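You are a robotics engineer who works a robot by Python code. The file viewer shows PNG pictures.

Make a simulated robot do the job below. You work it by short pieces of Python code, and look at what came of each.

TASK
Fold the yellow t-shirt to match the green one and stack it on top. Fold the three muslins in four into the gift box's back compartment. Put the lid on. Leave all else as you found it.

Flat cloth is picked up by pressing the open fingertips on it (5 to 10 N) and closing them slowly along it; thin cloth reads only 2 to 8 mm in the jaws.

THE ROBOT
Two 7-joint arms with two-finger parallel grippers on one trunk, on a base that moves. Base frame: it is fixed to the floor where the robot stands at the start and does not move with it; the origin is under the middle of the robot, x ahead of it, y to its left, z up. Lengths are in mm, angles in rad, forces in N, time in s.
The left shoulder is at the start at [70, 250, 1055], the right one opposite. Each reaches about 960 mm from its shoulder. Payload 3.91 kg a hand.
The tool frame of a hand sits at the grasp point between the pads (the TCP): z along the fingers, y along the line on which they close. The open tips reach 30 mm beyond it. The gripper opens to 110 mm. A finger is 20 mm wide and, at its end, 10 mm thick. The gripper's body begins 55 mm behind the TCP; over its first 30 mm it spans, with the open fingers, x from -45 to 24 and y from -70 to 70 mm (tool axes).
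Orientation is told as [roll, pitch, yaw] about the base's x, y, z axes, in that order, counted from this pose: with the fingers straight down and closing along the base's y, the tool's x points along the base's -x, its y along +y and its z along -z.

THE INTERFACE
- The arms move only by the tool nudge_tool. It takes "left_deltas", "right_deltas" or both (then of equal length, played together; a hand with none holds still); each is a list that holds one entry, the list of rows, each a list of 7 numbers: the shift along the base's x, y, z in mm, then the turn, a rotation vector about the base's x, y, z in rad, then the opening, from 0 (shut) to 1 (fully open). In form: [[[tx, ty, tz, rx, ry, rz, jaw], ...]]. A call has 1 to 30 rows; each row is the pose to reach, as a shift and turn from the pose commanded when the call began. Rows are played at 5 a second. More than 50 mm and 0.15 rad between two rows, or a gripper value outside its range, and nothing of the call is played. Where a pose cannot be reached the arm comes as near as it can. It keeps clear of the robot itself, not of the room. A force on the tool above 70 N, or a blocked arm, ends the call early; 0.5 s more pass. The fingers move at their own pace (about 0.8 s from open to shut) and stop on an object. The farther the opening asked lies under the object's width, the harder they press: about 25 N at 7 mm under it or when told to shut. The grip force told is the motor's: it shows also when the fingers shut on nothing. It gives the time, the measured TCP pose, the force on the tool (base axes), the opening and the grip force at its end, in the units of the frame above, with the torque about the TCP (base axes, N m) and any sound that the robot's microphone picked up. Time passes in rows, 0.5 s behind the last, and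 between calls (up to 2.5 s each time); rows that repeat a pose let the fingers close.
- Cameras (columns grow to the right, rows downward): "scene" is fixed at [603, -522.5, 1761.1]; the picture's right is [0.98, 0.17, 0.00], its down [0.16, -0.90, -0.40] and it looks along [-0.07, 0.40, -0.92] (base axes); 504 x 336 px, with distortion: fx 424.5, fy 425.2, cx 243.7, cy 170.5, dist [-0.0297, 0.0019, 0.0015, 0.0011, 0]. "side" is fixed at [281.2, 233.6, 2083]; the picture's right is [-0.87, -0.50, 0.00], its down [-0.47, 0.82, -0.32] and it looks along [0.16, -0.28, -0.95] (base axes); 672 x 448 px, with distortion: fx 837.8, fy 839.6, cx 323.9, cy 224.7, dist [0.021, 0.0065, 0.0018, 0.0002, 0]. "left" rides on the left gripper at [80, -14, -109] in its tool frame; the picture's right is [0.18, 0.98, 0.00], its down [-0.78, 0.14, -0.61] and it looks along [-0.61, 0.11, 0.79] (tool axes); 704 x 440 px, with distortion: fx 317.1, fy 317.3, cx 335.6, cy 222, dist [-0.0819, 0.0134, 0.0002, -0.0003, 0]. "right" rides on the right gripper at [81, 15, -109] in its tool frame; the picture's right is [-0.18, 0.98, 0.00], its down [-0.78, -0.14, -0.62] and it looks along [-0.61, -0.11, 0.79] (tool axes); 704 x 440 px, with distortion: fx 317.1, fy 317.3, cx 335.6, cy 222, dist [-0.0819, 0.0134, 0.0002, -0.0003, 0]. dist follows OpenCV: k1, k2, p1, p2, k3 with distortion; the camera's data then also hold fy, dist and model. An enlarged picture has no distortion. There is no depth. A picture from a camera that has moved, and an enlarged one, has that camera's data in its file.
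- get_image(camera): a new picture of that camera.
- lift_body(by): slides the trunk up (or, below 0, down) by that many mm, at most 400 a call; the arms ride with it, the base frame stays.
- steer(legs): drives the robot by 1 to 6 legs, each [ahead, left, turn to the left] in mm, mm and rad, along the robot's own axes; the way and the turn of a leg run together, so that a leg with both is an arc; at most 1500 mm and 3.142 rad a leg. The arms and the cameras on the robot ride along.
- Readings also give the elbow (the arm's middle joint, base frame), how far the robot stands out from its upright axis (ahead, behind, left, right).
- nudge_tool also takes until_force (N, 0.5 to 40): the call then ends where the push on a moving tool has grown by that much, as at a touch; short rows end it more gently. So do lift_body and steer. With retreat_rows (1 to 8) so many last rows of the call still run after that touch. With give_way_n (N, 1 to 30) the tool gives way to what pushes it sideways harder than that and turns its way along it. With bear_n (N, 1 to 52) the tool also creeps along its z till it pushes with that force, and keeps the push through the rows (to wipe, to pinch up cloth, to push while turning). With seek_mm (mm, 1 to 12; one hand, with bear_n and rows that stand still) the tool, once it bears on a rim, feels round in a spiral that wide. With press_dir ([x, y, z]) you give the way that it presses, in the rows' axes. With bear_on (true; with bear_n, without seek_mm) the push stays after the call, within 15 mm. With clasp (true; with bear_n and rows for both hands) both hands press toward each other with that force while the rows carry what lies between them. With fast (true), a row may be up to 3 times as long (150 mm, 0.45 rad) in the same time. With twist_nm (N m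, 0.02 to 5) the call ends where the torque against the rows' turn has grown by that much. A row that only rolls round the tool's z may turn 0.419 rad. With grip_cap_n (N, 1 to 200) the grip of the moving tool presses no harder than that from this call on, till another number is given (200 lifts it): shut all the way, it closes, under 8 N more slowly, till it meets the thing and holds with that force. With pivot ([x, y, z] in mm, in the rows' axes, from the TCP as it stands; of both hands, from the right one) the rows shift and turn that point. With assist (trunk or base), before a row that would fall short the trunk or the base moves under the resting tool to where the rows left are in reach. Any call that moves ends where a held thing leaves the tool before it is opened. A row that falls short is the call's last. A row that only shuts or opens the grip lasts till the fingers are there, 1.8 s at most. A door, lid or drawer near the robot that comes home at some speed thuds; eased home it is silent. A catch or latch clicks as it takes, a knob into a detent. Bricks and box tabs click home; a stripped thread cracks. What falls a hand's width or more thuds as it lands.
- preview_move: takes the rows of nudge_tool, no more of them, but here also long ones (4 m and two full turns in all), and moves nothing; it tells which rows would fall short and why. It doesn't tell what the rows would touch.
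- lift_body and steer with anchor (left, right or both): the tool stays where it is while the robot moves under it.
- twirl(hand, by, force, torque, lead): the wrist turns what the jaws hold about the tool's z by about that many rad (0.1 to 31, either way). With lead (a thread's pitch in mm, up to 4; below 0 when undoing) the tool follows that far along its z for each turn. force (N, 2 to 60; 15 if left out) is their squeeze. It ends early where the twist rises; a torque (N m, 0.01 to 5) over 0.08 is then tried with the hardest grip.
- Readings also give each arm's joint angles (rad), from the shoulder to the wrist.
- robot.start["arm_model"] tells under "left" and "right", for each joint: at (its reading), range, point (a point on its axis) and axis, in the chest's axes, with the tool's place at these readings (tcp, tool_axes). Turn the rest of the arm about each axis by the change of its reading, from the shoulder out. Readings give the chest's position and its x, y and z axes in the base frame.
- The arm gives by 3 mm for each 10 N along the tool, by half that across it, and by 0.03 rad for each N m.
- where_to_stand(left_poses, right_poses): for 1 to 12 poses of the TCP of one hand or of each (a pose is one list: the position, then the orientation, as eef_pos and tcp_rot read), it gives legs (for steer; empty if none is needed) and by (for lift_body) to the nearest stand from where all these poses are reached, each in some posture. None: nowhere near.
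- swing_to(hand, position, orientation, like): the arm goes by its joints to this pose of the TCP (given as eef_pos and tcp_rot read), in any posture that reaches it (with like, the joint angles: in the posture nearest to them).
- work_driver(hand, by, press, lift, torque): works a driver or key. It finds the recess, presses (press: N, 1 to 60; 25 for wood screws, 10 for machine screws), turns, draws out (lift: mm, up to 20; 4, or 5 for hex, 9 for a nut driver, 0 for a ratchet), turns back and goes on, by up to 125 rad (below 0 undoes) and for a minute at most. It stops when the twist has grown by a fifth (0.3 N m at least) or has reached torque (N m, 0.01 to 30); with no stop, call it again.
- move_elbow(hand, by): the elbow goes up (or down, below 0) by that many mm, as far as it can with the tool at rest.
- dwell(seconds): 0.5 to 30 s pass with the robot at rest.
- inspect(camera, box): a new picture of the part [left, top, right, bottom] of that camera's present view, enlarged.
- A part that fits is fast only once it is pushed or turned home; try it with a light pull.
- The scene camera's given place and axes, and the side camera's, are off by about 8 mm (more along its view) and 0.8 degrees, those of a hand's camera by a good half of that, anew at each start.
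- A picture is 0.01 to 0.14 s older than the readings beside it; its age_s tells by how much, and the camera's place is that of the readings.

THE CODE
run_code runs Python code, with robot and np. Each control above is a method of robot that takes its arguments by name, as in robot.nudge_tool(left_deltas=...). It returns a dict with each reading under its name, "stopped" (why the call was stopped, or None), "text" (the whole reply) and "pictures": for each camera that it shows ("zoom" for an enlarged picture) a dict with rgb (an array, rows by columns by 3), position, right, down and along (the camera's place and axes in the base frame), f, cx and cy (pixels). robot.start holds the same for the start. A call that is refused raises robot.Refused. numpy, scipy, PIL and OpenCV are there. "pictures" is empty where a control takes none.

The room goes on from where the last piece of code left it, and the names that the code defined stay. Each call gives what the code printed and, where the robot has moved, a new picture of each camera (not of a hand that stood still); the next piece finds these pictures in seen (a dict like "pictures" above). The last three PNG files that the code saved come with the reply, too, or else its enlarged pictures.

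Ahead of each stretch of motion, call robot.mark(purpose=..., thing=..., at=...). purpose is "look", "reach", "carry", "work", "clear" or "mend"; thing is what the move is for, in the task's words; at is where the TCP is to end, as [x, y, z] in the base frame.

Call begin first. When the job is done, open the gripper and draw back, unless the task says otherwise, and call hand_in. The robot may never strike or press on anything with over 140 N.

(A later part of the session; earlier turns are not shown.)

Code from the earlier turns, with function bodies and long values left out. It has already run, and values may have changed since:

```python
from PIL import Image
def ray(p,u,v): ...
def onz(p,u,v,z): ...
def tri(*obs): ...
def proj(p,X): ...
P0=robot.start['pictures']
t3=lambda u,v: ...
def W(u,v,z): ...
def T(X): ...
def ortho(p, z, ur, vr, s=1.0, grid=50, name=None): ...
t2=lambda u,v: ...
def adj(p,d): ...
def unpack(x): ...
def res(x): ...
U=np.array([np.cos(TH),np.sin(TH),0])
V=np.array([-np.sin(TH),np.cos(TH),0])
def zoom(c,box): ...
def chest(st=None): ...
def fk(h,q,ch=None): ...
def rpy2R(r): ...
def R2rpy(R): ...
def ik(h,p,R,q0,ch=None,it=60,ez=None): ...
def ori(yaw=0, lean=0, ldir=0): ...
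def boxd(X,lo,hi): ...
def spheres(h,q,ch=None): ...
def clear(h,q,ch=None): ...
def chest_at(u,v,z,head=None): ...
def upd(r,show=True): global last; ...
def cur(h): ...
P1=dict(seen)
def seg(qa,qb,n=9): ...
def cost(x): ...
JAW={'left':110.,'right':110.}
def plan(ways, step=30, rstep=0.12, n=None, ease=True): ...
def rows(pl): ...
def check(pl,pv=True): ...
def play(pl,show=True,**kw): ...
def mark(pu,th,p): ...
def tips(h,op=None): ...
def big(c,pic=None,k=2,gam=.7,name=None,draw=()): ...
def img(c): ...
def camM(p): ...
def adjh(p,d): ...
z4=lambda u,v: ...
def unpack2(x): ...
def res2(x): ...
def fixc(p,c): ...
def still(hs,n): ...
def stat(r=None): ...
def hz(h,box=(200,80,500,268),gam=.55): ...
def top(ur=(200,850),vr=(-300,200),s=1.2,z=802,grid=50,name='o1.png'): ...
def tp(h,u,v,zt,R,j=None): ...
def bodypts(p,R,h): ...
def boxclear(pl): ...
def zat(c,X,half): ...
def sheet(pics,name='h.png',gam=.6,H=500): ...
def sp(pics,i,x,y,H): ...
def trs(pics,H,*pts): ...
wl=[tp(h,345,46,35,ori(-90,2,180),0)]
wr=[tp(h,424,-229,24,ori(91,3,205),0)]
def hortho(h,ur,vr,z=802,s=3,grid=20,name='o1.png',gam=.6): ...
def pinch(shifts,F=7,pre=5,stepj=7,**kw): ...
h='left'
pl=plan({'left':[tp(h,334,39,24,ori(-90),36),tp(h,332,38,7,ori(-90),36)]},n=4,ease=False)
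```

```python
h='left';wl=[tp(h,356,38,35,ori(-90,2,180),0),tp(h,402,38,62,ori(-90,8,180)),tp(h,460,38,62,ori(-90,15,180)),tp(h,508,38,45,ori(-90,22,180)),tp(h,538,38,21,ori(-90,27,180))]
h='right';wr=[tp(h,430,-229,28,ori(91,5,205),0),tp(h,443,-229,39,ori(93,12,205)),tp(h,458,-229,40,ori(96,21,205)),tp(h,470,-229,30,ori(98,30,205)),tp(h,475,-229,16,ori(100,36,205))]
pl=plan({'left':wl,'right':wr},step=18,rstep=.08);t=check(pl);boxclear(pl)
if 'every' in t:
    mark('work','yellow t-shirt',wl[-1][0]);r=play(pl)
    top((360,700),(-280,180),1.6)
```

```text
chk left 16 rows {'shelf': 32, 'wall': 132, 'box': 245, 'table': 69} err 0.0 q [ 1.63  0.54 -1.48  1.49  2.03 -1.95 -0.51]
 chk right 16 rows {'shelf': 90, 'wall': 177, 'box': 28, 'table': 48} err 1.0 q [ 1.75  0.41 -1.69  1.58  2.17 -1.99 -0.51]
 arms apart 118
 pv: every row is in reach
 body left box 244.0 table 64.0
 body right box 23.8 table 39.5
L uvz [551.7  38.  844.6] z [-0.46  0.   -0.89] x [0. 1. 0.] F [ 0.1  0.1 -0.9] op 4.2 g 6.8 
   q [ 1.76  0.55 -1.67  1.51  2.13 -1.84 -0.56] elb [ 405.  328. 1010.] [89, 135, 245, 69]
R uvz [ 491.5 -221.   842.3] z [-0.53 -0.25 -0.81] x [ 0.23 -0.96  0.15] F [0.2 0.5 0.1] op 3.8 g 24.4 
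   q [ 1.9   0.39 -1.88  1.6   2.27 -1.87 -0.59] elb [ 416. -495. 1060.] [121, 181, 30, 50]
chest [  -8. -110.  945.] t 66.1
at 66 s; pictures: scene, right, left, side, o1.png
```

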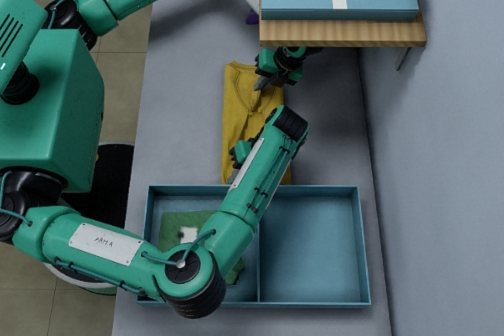

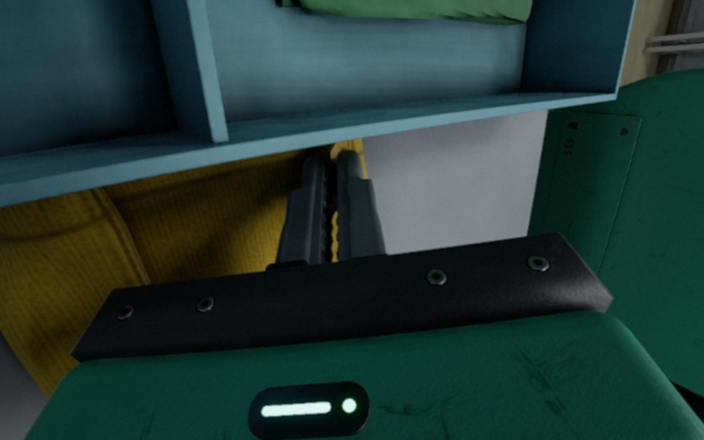

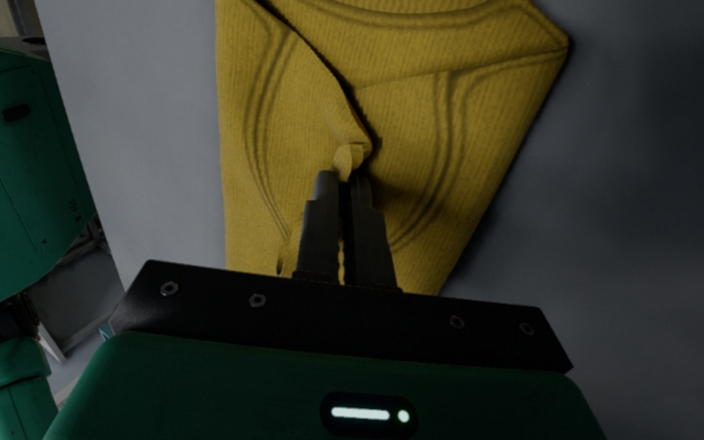

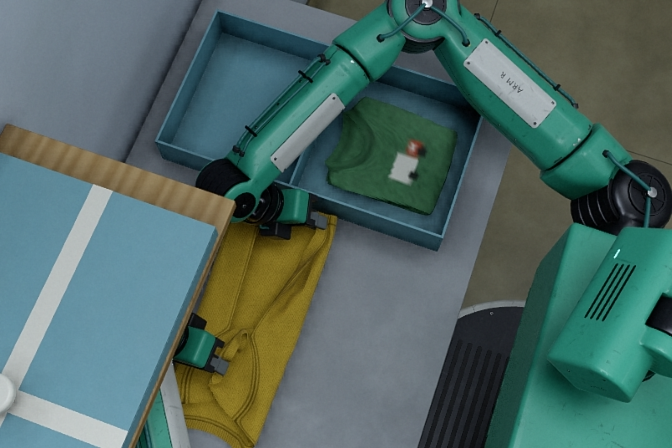

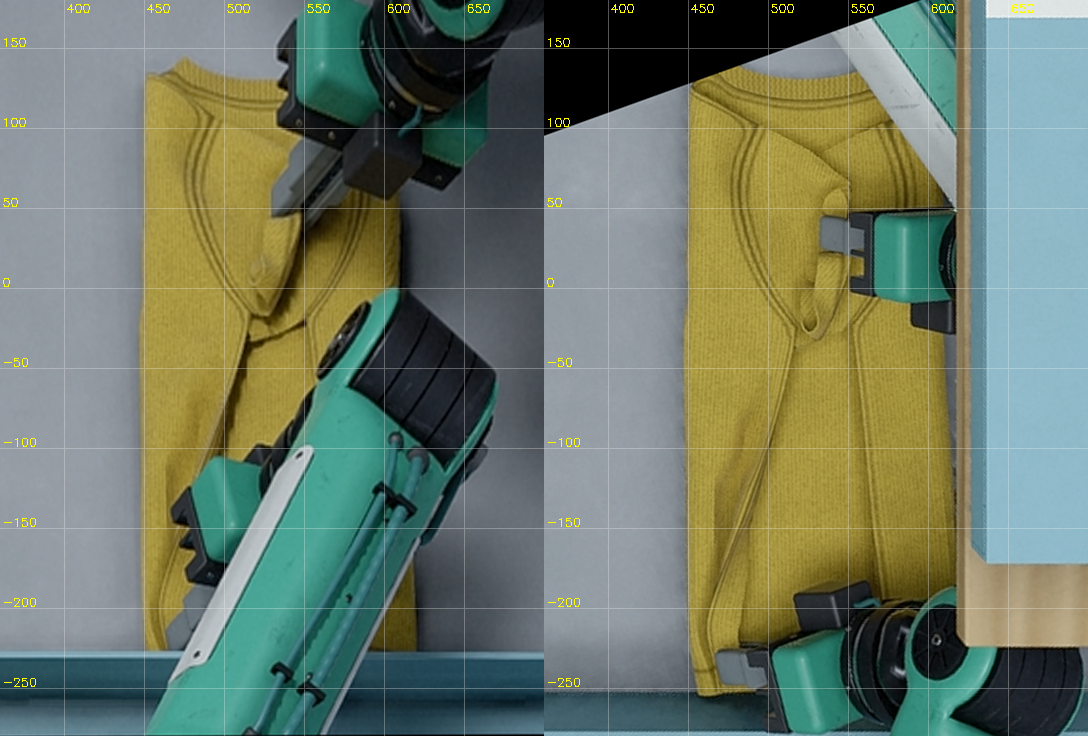

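```python
mark('clear','yellow t-shirt',W(610,40,870))
Rr=ori(100,36,205)
h='left';wl=[tp(h,538,38,23,ori(-90,15,180),22),tp(h,536,38,22,ori(-90,2,180),46),tp(h,536,38,20,ori(-90,10,0),56)]
h='right';wr=[tp(h,475,-229,19,Rr,15),tp(h,479,-229,23,Rr,25),tp(h,487,-229,24,Rr,25)]
pl=plan({'left':wl,'right':wr},step=10,rstep=.12,ease=False);check(pl,False);r=play(pl,show=False)
h='left';R=ori(-90,10,0);wl=[tp(h,560,38,19,R,56),tp(h,590,38,19,R,56),tp(h,615,38,24,R,56),tp(h,625,45,45,R,50)]
h='right';wr=[tp(h,505,-229,27,Rr,26),tp(h,525,-228,35,ori(97,27,205),30),tp(h,535,-225,50,ori(94,15,205),34),tp(h,535,-220,65,ori(90,5,205),38)]
pl=plan({'left':wl,'right':wr},step=14,rstep=.1);check(pl,False);boxclear(pl);r=play(pl)
top((360,700),(-280,180),1.6)
```

```text
chk left 6 rows {'shelf': 64, 'wall': 152, 'box': 246, 'table': 80} err 0.0 q [ 1.87  0.71 -1.69  1.97  1.65 -1.5  -0.31]
 chk right 6 rows {'shelf': 115, 'wall': 165, 'box': 28, 'table': 49} err 0.0 q [ 1.9   0.37 -1.88  1.54  2.27 -1.9  -0.62]
 arms apart 114
 chk left 9 rows {'shelf': 44, 'wall': 141, 'box': 247, 'table': 92} err 0.0 q [ 1.86  0.62 -1.67  1.66  1.66 -1.53 -0.53]
 chk right 9 rows {'shelf': 75, 'wall': 148, 'box': 29, 'table': 56} err 0.0 q [ 2.06  0.5  -1.85  1.71  2.05 -1.55 -0.45]
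 arms apart 133
 body left box 245.0 table 90.2
 body right box 24.8 table 47.2
L uvz [620.   45.6 874.2] z [ 0.18 -0.   -0.98] x [ 0.  1. -0.] F [-0.2  0.6 -0.1] op 50.2 g 0.1 
   q [ 1.86  0.63 -1.66  1.68  1.66 -1.53 -0.52] elb [ 381.  357. 1039.] [41, 145, 261, 113]
R uvz [ 537.2 -219.3  897.3] z [-0.07 -0.03 -1.  ] x [ 0.   -1.    0.03] F [-0.2  0.   0. ] op 38.0 g 0.1 
   q [ 2.07  0.51 -1.85  1.72  2.05 -1.54 -0.44] elb [ 373. -540. 1112.] [76, 209, 83, 134]
chest [  -8. -111.  944.] t 70.4
at 70 s; pictures: scene, right, left, side, o1.png
```

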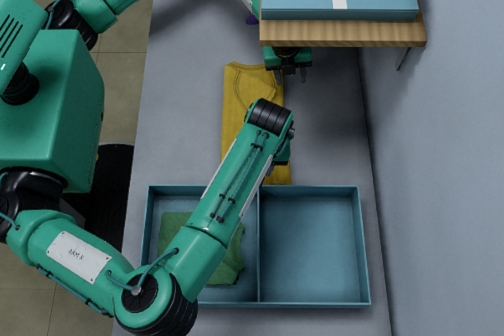

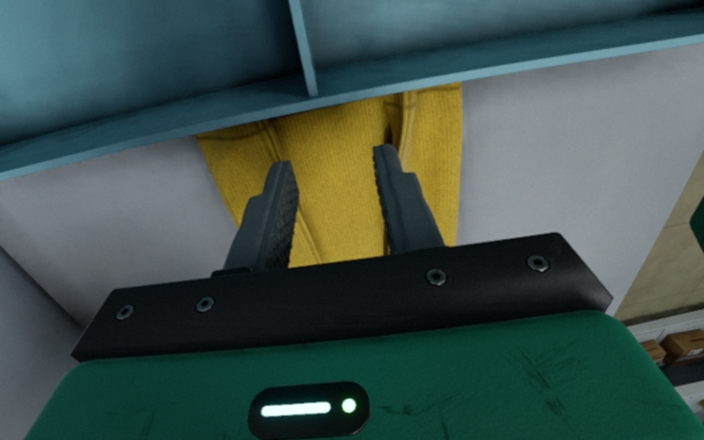

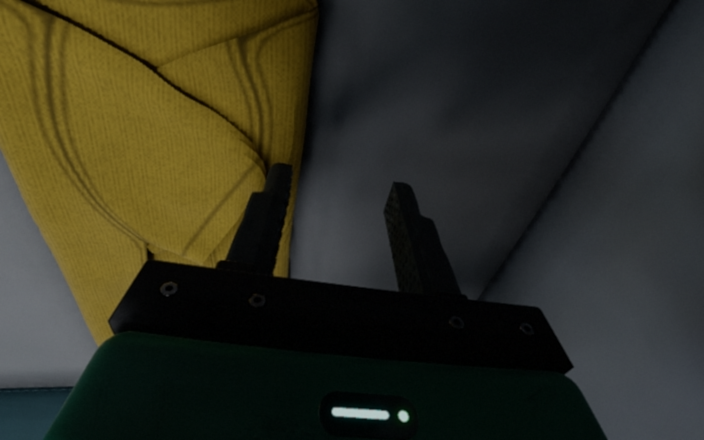

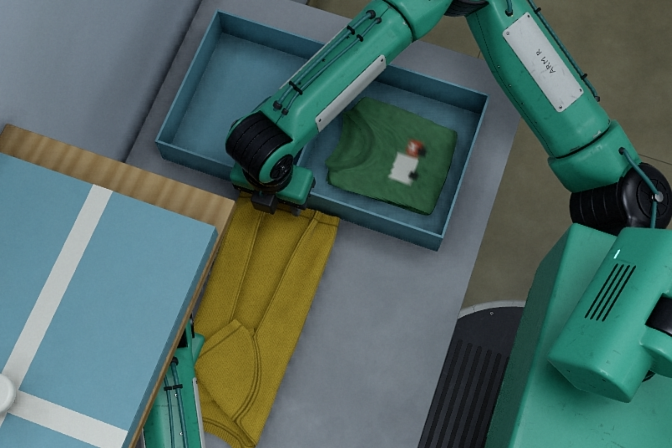

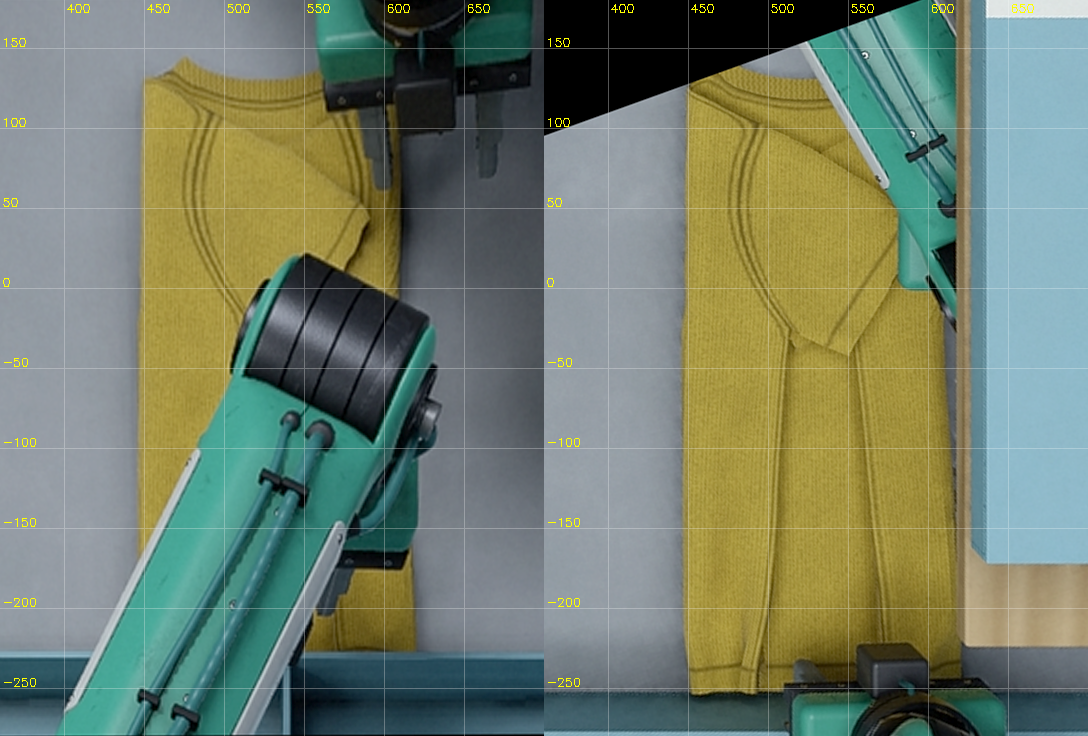

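```python
a=ortho(fixc(P1['left'],'left'),812,(300,850),(80,750),1.1);b=ortho(fixc(P0['left'],'left'),812,(300,850),(80,750),1.1)
Image.fromarray((255*(np.hstack([a,b])/255.)**.6).astype('uint8')).save('o1.png')
def ori2(yaw,lu=0,lv=0):
    # fingers point toward +u by lu deg and toward +v by lv deg
    return ori(yaw,np.hypot(lu,lv),np.degrees(np.arctan2(lv,lu)))
h='left';wl=[tp(h,615,85,45,ori2(-135,4,0),42),tp(h,598,101,35,ori2(-180,-2,-2),38),tp(h,597,101,18,ori2(-180,-2,-2),38)]
h='right';wr=[tp(h,460,-90,55,ori2(45,0,0),38),tp(h,461,95,35,ori2(0,4,-2),38),tp(h,462,103,18,ori2(0,4,-2),38)]
pl=plan({'left':wl,'right':wr},step=35,rstep=.14);check(pl);boxclear(pl)
```

```text
chk left 14 rows {'shelf': 41, 'wall': 107, 'box': 265, 'table': 100} err 0.0 q [ 1.76  0.73 -1.6   1.64  1.77 -1.65 -2.22]
 chk right 14 rows {'shelf': 45, 'wall': 212, 'box': 82, 'table': 102} err 0.0 q [ 2.21 -0.29 -1.99  1.38  2.27 -1.22  1.41]
 arms apart 21
 pv: every row is in reach
 body left box 260.2 table 99.5
 body right box 80.5 table 101.1
at 70 s; pictures: scene, side, o1.png
```

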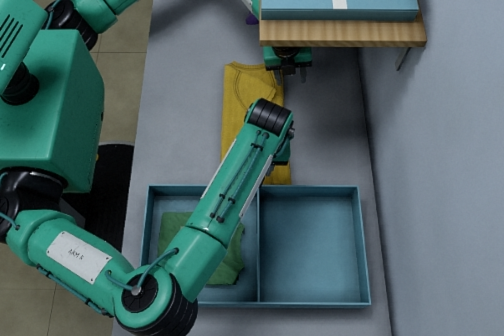

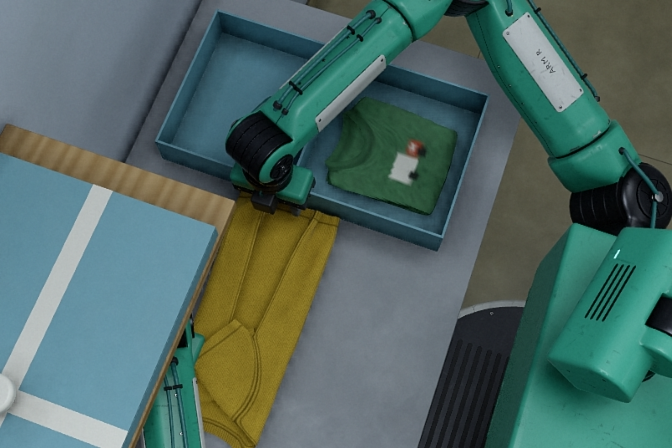

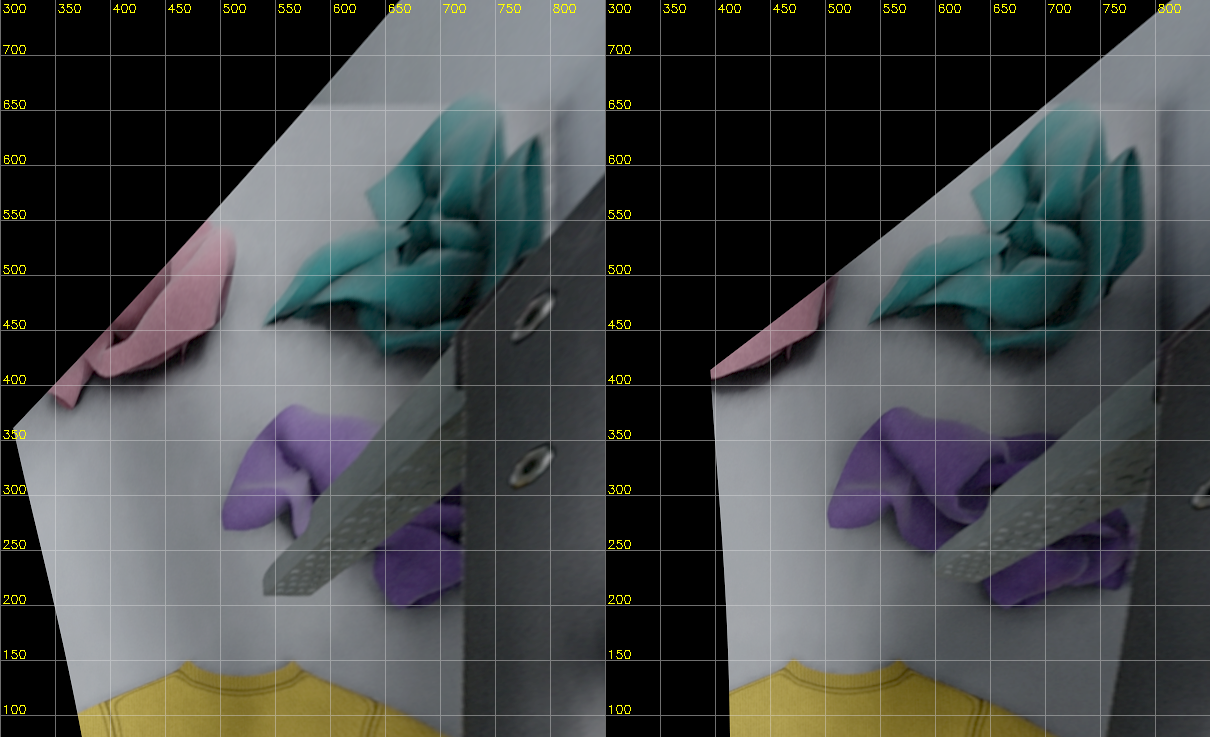

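```python
h='left';wl2=wl+[tp(h,597,185,10,ori2(-180,-2,5),0)]
h='right';wr2=wr+[tp(h,462,187,10,ori2(0,4,5),0)]
t=check(plan({'left':wl2,'right':wr2},step=35,rstep=.14))
mark('reach','yellow t-shirt',wl[-1][0]);r=play(pl)
a=hortho('left',(430,650),(20,180),z=806,name=None);b=hortho('right',(410,630),(20,180),z=806,name=None)
Image.fromarray(np.hstack([a,b])).save('o1.png')
```

```text
chk left 16 rows {'shelf': 41, 'wall': 107, 'box': 265, 'table': 89} err 0.0 q [ 1.79  0.83 -1.66  1.65  1.69 -1.72 -2.33]
 chk right 16 rows {'shelf': 45, 'wall': 213, 'box': 82, 'table': 94} err 30.5 q [ 2.1  -0.38 -1.92  1.18  2.21 -1.19  1.42]
 arms apart 8
 pv: every row is in reach
L uvz [598.3 102.  847.8] z [-0.03 -0.03 -1.  ] x [ 1.   -0.   -0.03] F [-0.1  0.3 -0.2] op 38.4 g 0.1 
   q [ 1.76  0.73 -1.6   1.65  1.77 -1.65 -2.21] elb [ 364.  390. 1004.] [65, 111, 289, 101]
R uvz [459.8 104.5 850.9] z [ 0.06 -0.04 -1.  ] x [-1.   -0.   -0.06] F [ 0.3  0.4 -0.1] op 38.0 g 0.1 
   q [ 2.17 -0.27 -1.94  1.39  2.21 -1.25  1.44] elb [ 374. -237. 1155.] [79, 323, 117, 105]
chest [  -9. -109.  944.] t 74.2
at 74 s; pictures: scene, right, left, side, o1.png
```

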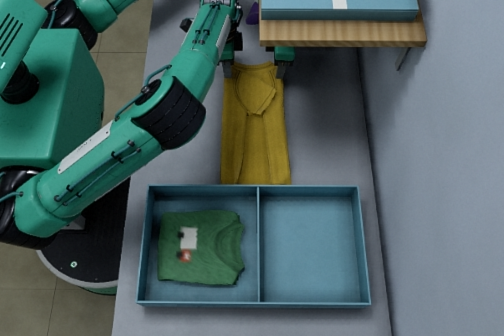

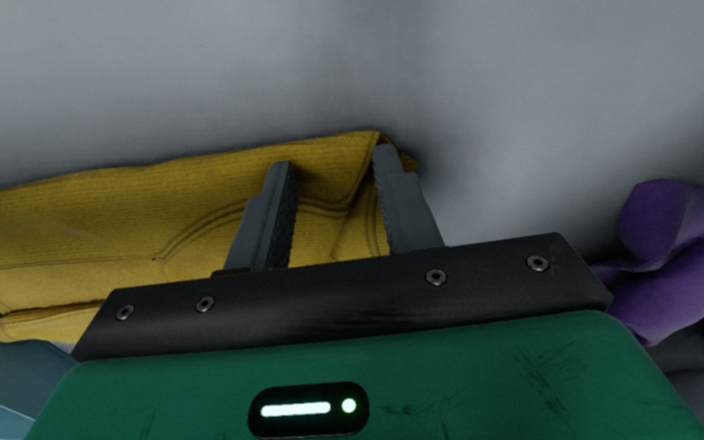

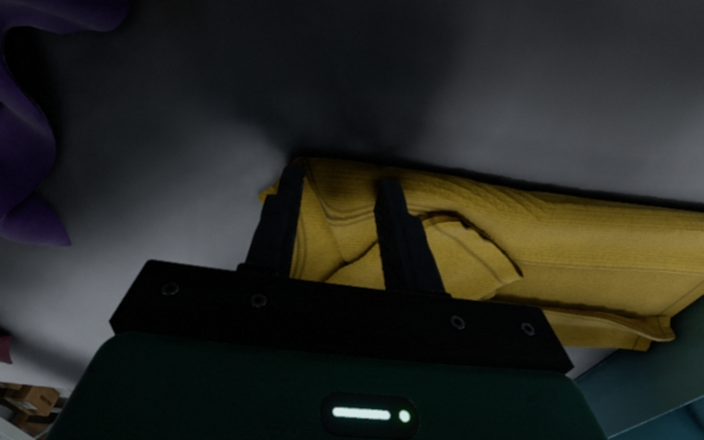

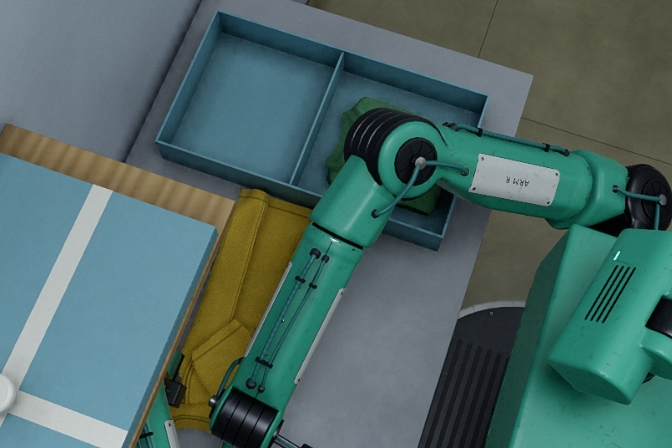

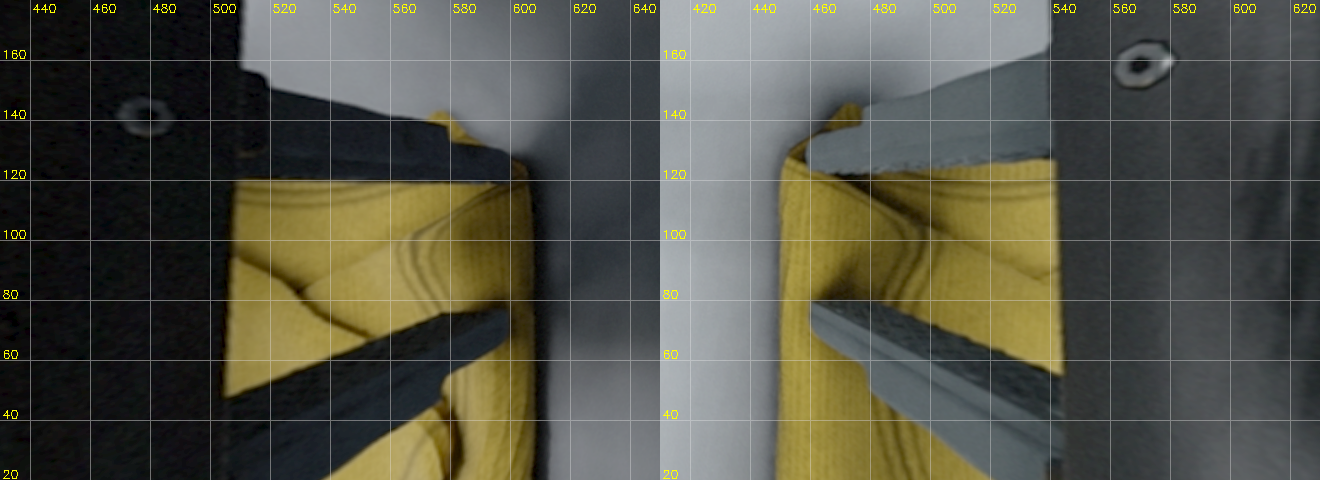

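```python
h='left';wl=[tp(h,595,97,9,ori2(-180,-2,-2),42)]
h='right';wr=[tp(h,462,100,9,ori2(0,4,-2),42)]
mark('work','yellow t-shirt',wl[0][0])
r=play(plan({'left':wl,'right':wr},n=2,ease=False),show=False)
r=pinch({'left':-3*V,'right':-3*V},F=8,pre=6)
Image.fromarray(np.hstack([hz('left'),hz('right')])).save('h.png')
top((360,700),(-280,240),1.6)
```

```text
L uvz [594.4  94.3 833.3] z [-0.03 -0.04 -1.  ] x [ 1.    0.   -0.03] F [-0.5 -0.5  8.7] op 6.8 g 20.2 
   q [ 1.74  0.73 -1.59  1.67  1.75 -1.63 -2.19] elb [366. 389. 996.] [80, 115, 280, 88]
R uvz [460.7  97.1 836.4] z [ 0.07 -0.03 -1.  ] x [-1.    0.   -0.07] F [0.8 0.7 6.7] op 6.8 g 12.3 
   q [ 2.15 -0.26 -1.96  1.43  2.17 -1.22  1.47] elb [ 380. -242. 1150.] [81, 323, 115, 90]
chest [ -10. -109.  945.] t 84.5
at 85 s; pictures: scene, right, left, side, h.png, o1.png
```

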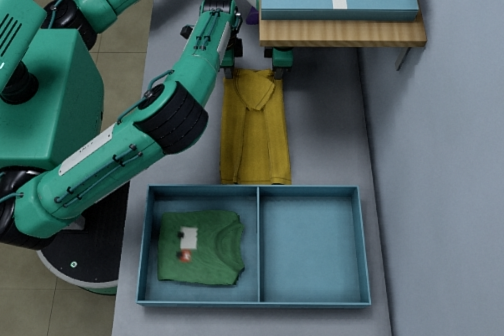

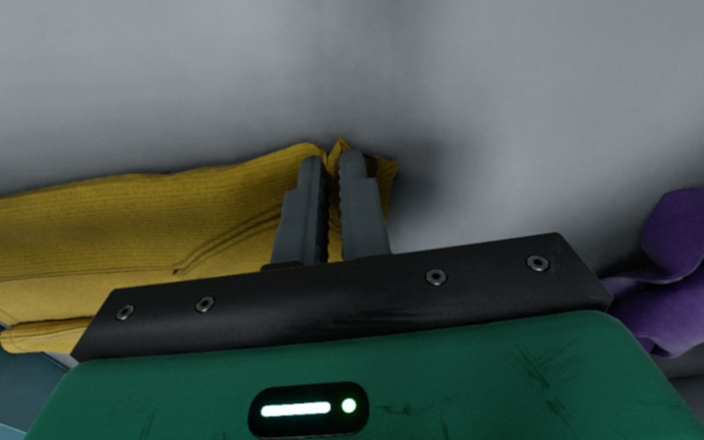

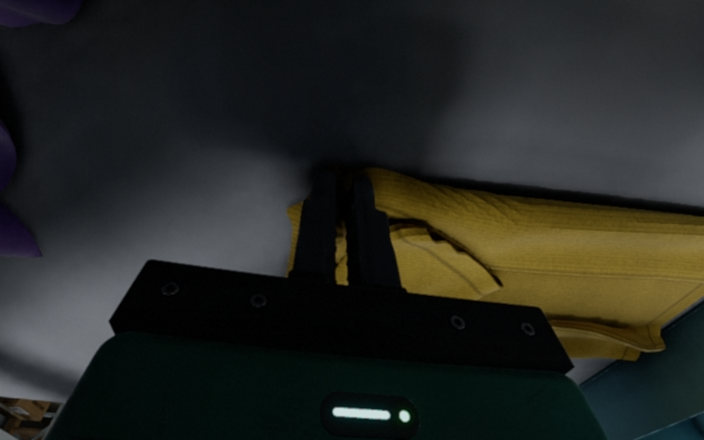

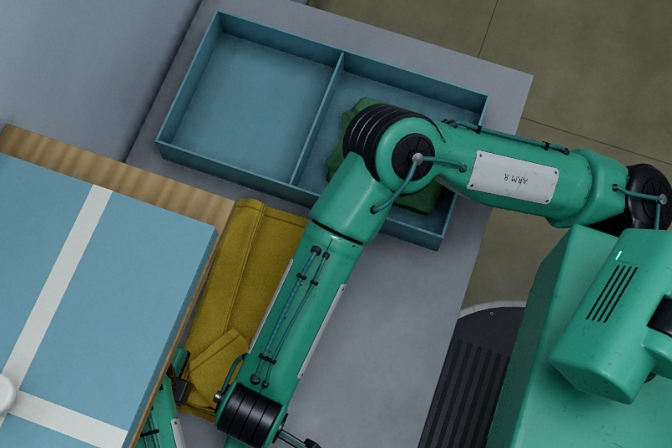

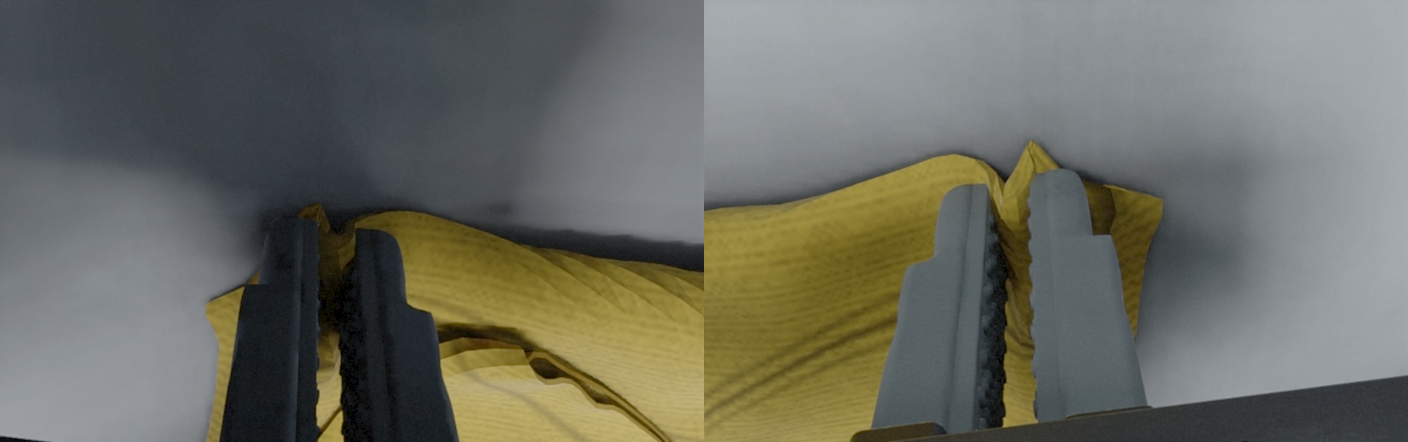

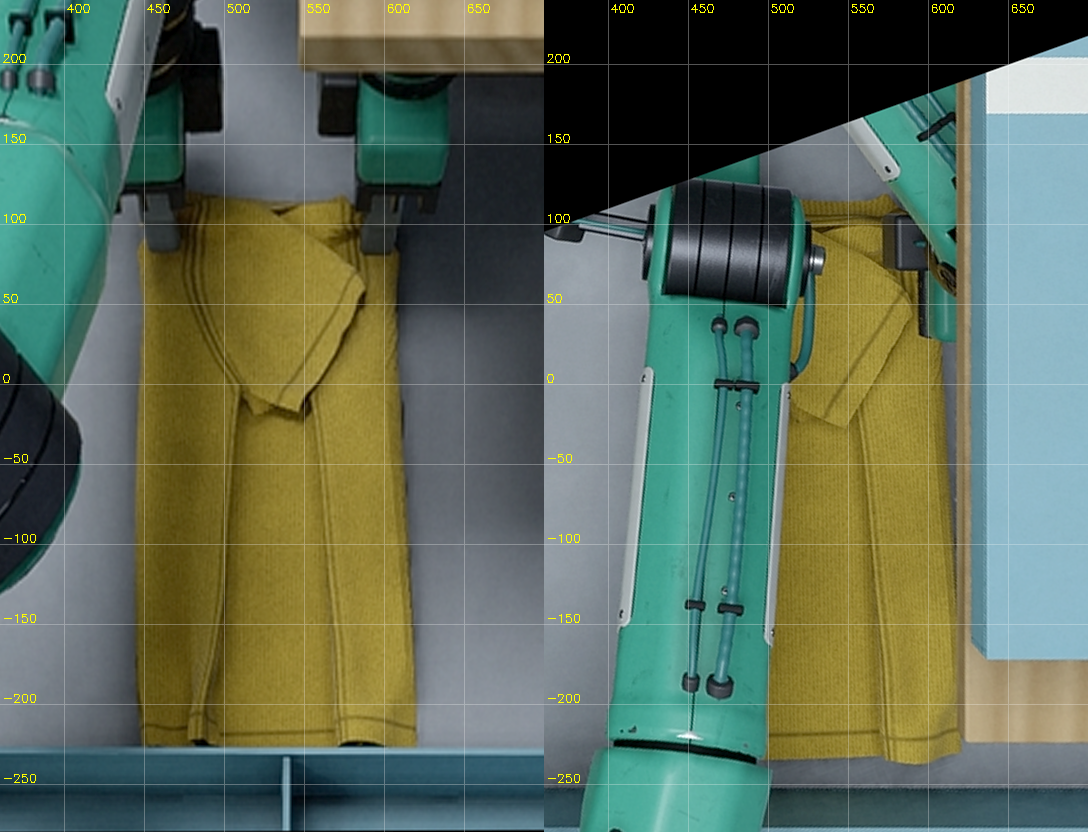

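```python
prof=[(20,8,0),(50,14,3),(63,26,6)]
def both(dv,zt,lv,j=0,du=0): return tp('left',593.5+du,93.5+dv,zt,ori2(-180,-2,lv),j),tp('right',462.5+du,96+dv,zt,ori2(0,4,lv),j)
def mk(lst): return {'left':[a for a,b in lst],'right':[b for a,b in lst]}
pl=plan(mk([both(*x) for x in prof]),step=14);t=check(pl)
if 'every' in t:
    mark('work','yellow t-shirt',pl['left'][-1][0]);r=play(pl);top((360,700),(-280,240),1.6)
```

```text
chk left 6 rows {'shelf': 61, 'wall': 111, 'box': 284, 'table': 87} err 0.0 q [ 1.8   0.77 -1.64  1.65  1.7  -1.76 -2.27]
 chk right 6 rows {'shelf': 79, 'wall': 319, 'box': 109, 'table': 90} err 0.0 q [ 2.12 -0.32 -1.9   1.29  2.18 -1.18  1.44]
 arms apart 13
 pv: every row is in reach
L uvz [595.6 153.7 851.9] z [-0.03  0.11 -0.99] x [ 1.   -0.   -0.03] F [-0.6  0.2 -0.2] op 6.5 g 19.2 
   q [ 1.79  0.78 -1.62  1.66  1.69 -1.76 -2.26] elb [ 352.  405. 1008.] [62, 113, 329, 102]
R uvz [461.2 155.7 855.1] z [ 0.06  0.09 -0.99] x [-1.   -0.   -0.06] F [ 0.4 -0.5  0.1] op 6.5 g 12.1 
   q [ 2.12 -0.32 -1.89  1.29  2.19 -1.19  1.44] elb [ 377. -217. 1136.] [80, 321, 109, 106]
chest [  -9. -109.  945.] t 86.2
at 86 s; pictures: scene, right, left, side, o1.png
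```

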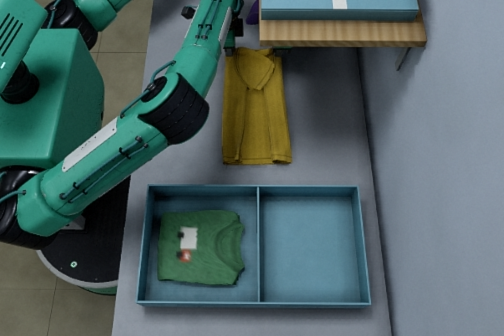

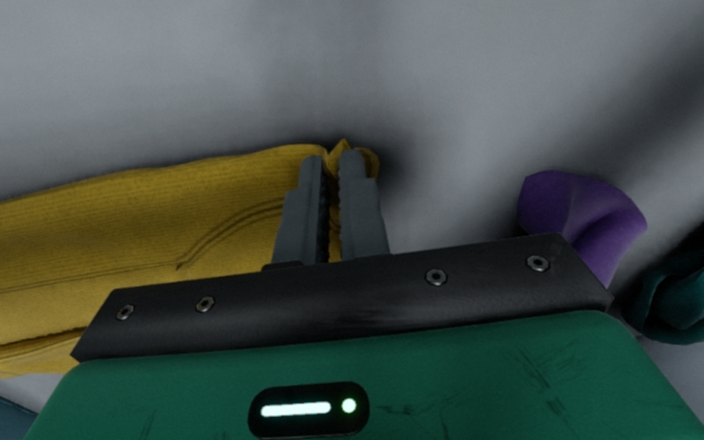

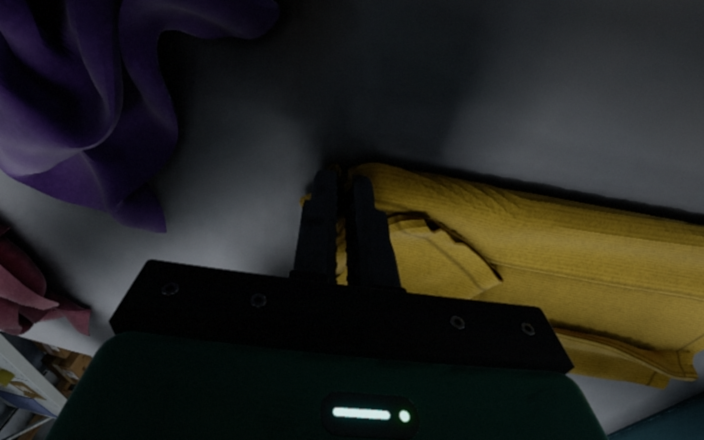

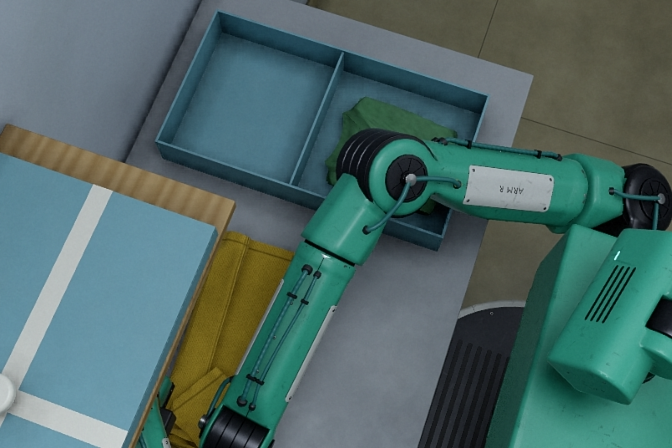

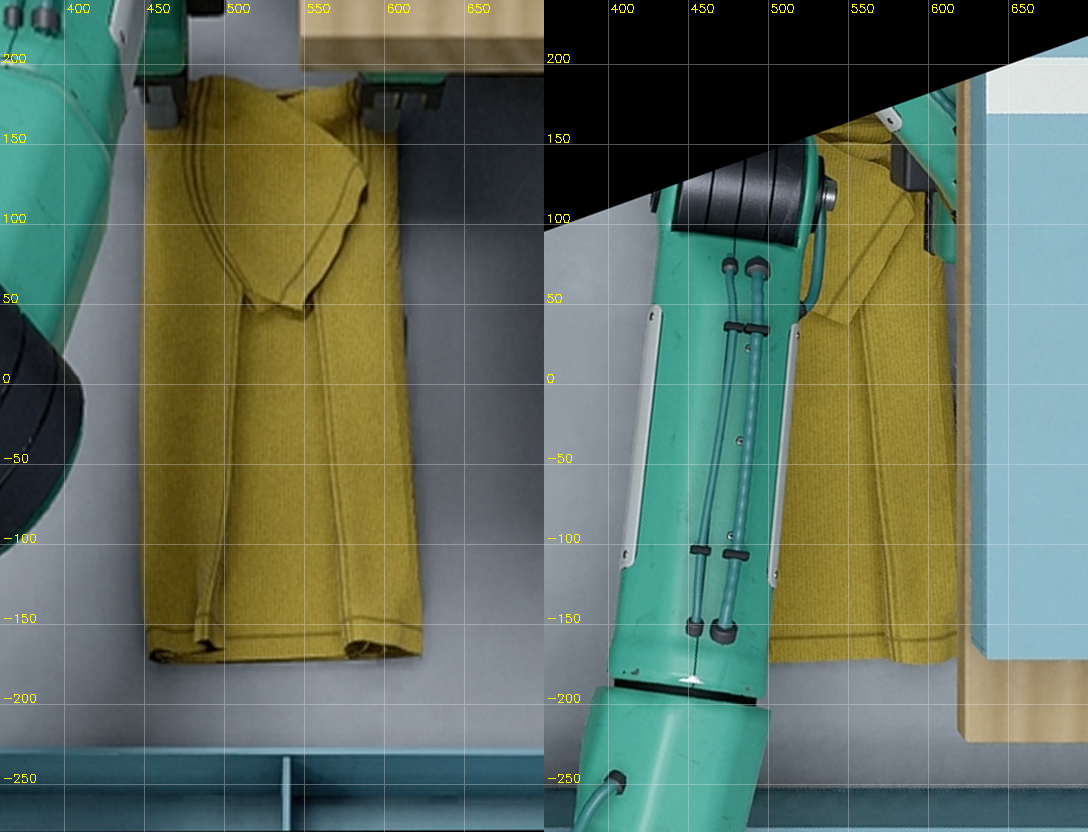

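```python
prof=[(45,55,12,0,0),(0,80,20,0,2),(-70,88,26,0,4),(-140,72,29,0,6),(-190,48,30,0,7),(-214,28,30,0,8)]
pl=plan(mk([both(*x) for x in prof]),step=20);t=check(pl);boxclear(pl)
if 'every' in t:
    mark('work','yellow t-shirt',pl['left'][-1][0]);r=play(pl);top((360,700),(-280,140),1.8,z=815)
```

```text
chk left 19 rows {'shelf': 18, 'wall': 103, 'box': 20, 'table': 71} err 0.4 q [ 1.85 -0.05 -1.8   1.15  1.74 -1.96 -2.01]
 chk right 19 rows {'shelf': 51, 'wall': 310, 'box': 23, 'table': 73} err 0.0 q [ 2.09  0.61 -1.96  2.08  1.99 -0.79  1.3 ]
 arms apart 13
 pv: every row is in reach
 body left box 25.2 table 64.8
 body right box 27.5 table 66.3
L uvz [ 602.5 -135.4  854.6] z [-0.04  0.5  -0.87] x [ 1.    0.01 -0.04] F [-0.8  0.7 -0.5] op 6.5 g 17.9 
   q [ 1.98 -0.08 -2.    1.17  1.93 -1.83 -2.05] elb [ 426.   87. 1094.] [38, 106, 21, 74]
R uvz [ 468.1 -133.5  856.8] z [ 0.07  0.5  -0.86] x [-1.    0.02 -0.07] F [0.  0.3 0.4] op 6.1 g 10.6 
   q [ 2.1   0.61 -1.95  2.08  1.98 -0.79  1.31] elb [ 353. -575. 1109.] [146, 314, 23, 75]
chest [  -9. -112.  944.] t 91.2
at 91 s; pictures: scene, right, left, side, o1.png
```

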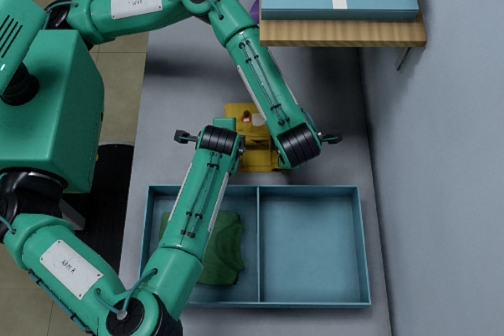

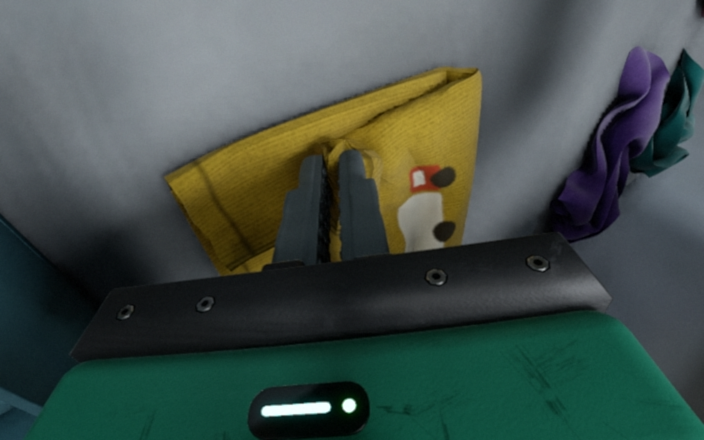

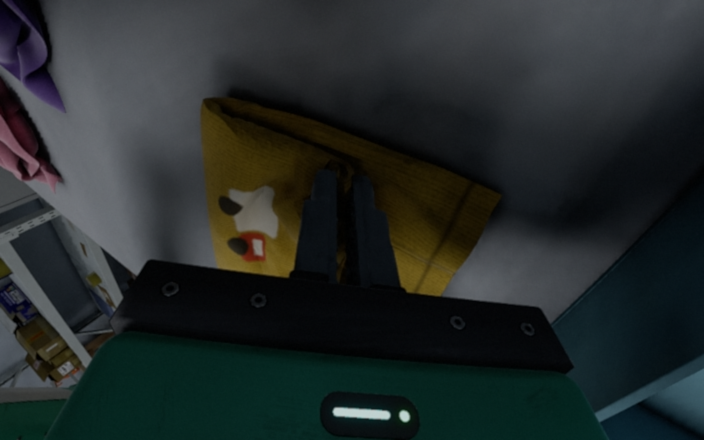

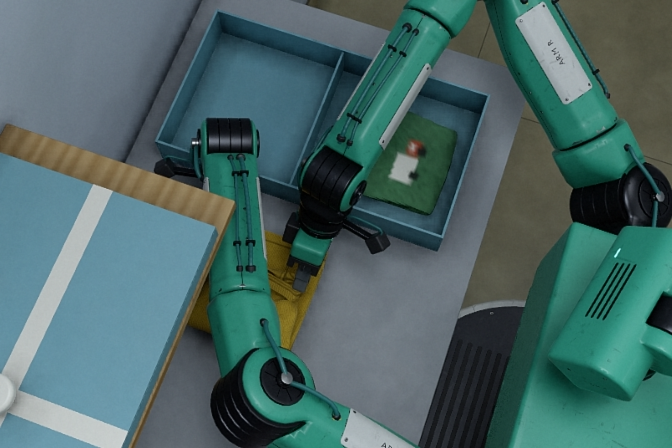

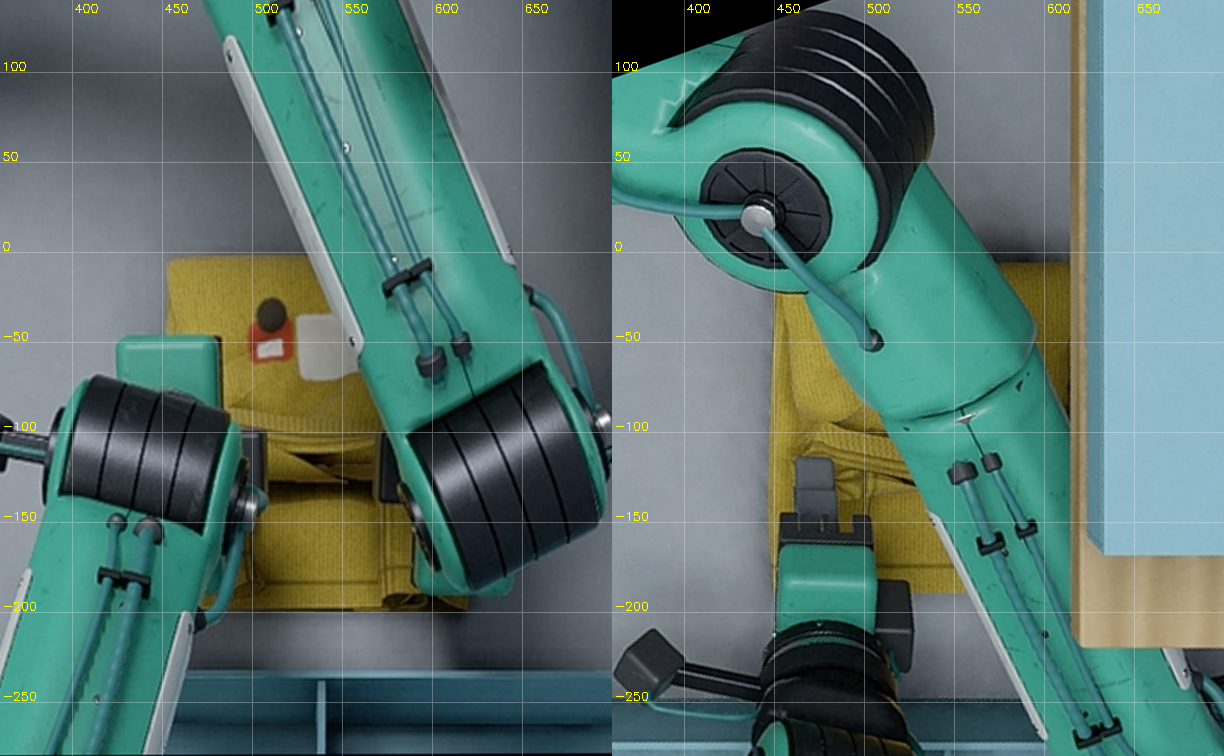

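```python
prof=[(-224,26,22,0,8),(-231,24,12,0,8),(-231,26,3,30,8),(-231,29,-9,62,8)]
pl=plan(mk([both(*x) for x in prof]),step=8,rstep=.09,ease=False);t=check(pl);boxclear(pl)
mark('work','yellow t-shirt',pl['left'][-1][0]);r=play(pl)
sheet([zat('left',W(590,-130,820),170),zat('right',W(480,-130,820),170)],H=440)
```

```text
chk left 8 rows {'shelf': 36, 'wall': 103, 'box': 22, 'table': 78} err 0.0 q [ 1.89  0.26 -1.77  1.42  1.99 -1.38 -2.03]
 chk right 8 rows {'shelf': 77, 'wall': 310, 'box': 26, 'table': 80} err 0.0 q [ 2.26  0.22 -2.05  1.88  2.08 -1.29  1.39]
 arms apart 33
 pv: every row is in reach
 body left box 23.1 table 72.2
 body right box 25.9 table 73.6
L uvz [ 601.8 -132.6  858.5] z [-0.03 -0.16 -0.99] x [ 1.    0.   -0.03] F [ 0.2  0.3 -0.1] op 62.3 g 0.0 
   q [ 1.9   0.27 -1.77  1.44  2.   -1.38 -2.02] elb [ 430.  224. 1066.] [47, 107, 85, 105]
R uvz [ 468.2 -129.3  861.2] z [ 0.07 -0.15 -0.99] x [-1.   -0.01 -0.07] F [0.2 0.1 0.1] op 61.9 g 0.0 
   q [ 2.27  0.22 -2.04  1.89  2.08 -1.29  1.4 ] elb [ 365. -431. 1191.] [78, 315, 89, 108]
chest [  -9. -111.  944.] t 93.3
at 93 s; pictures: scene, right, left, side, h.png
```

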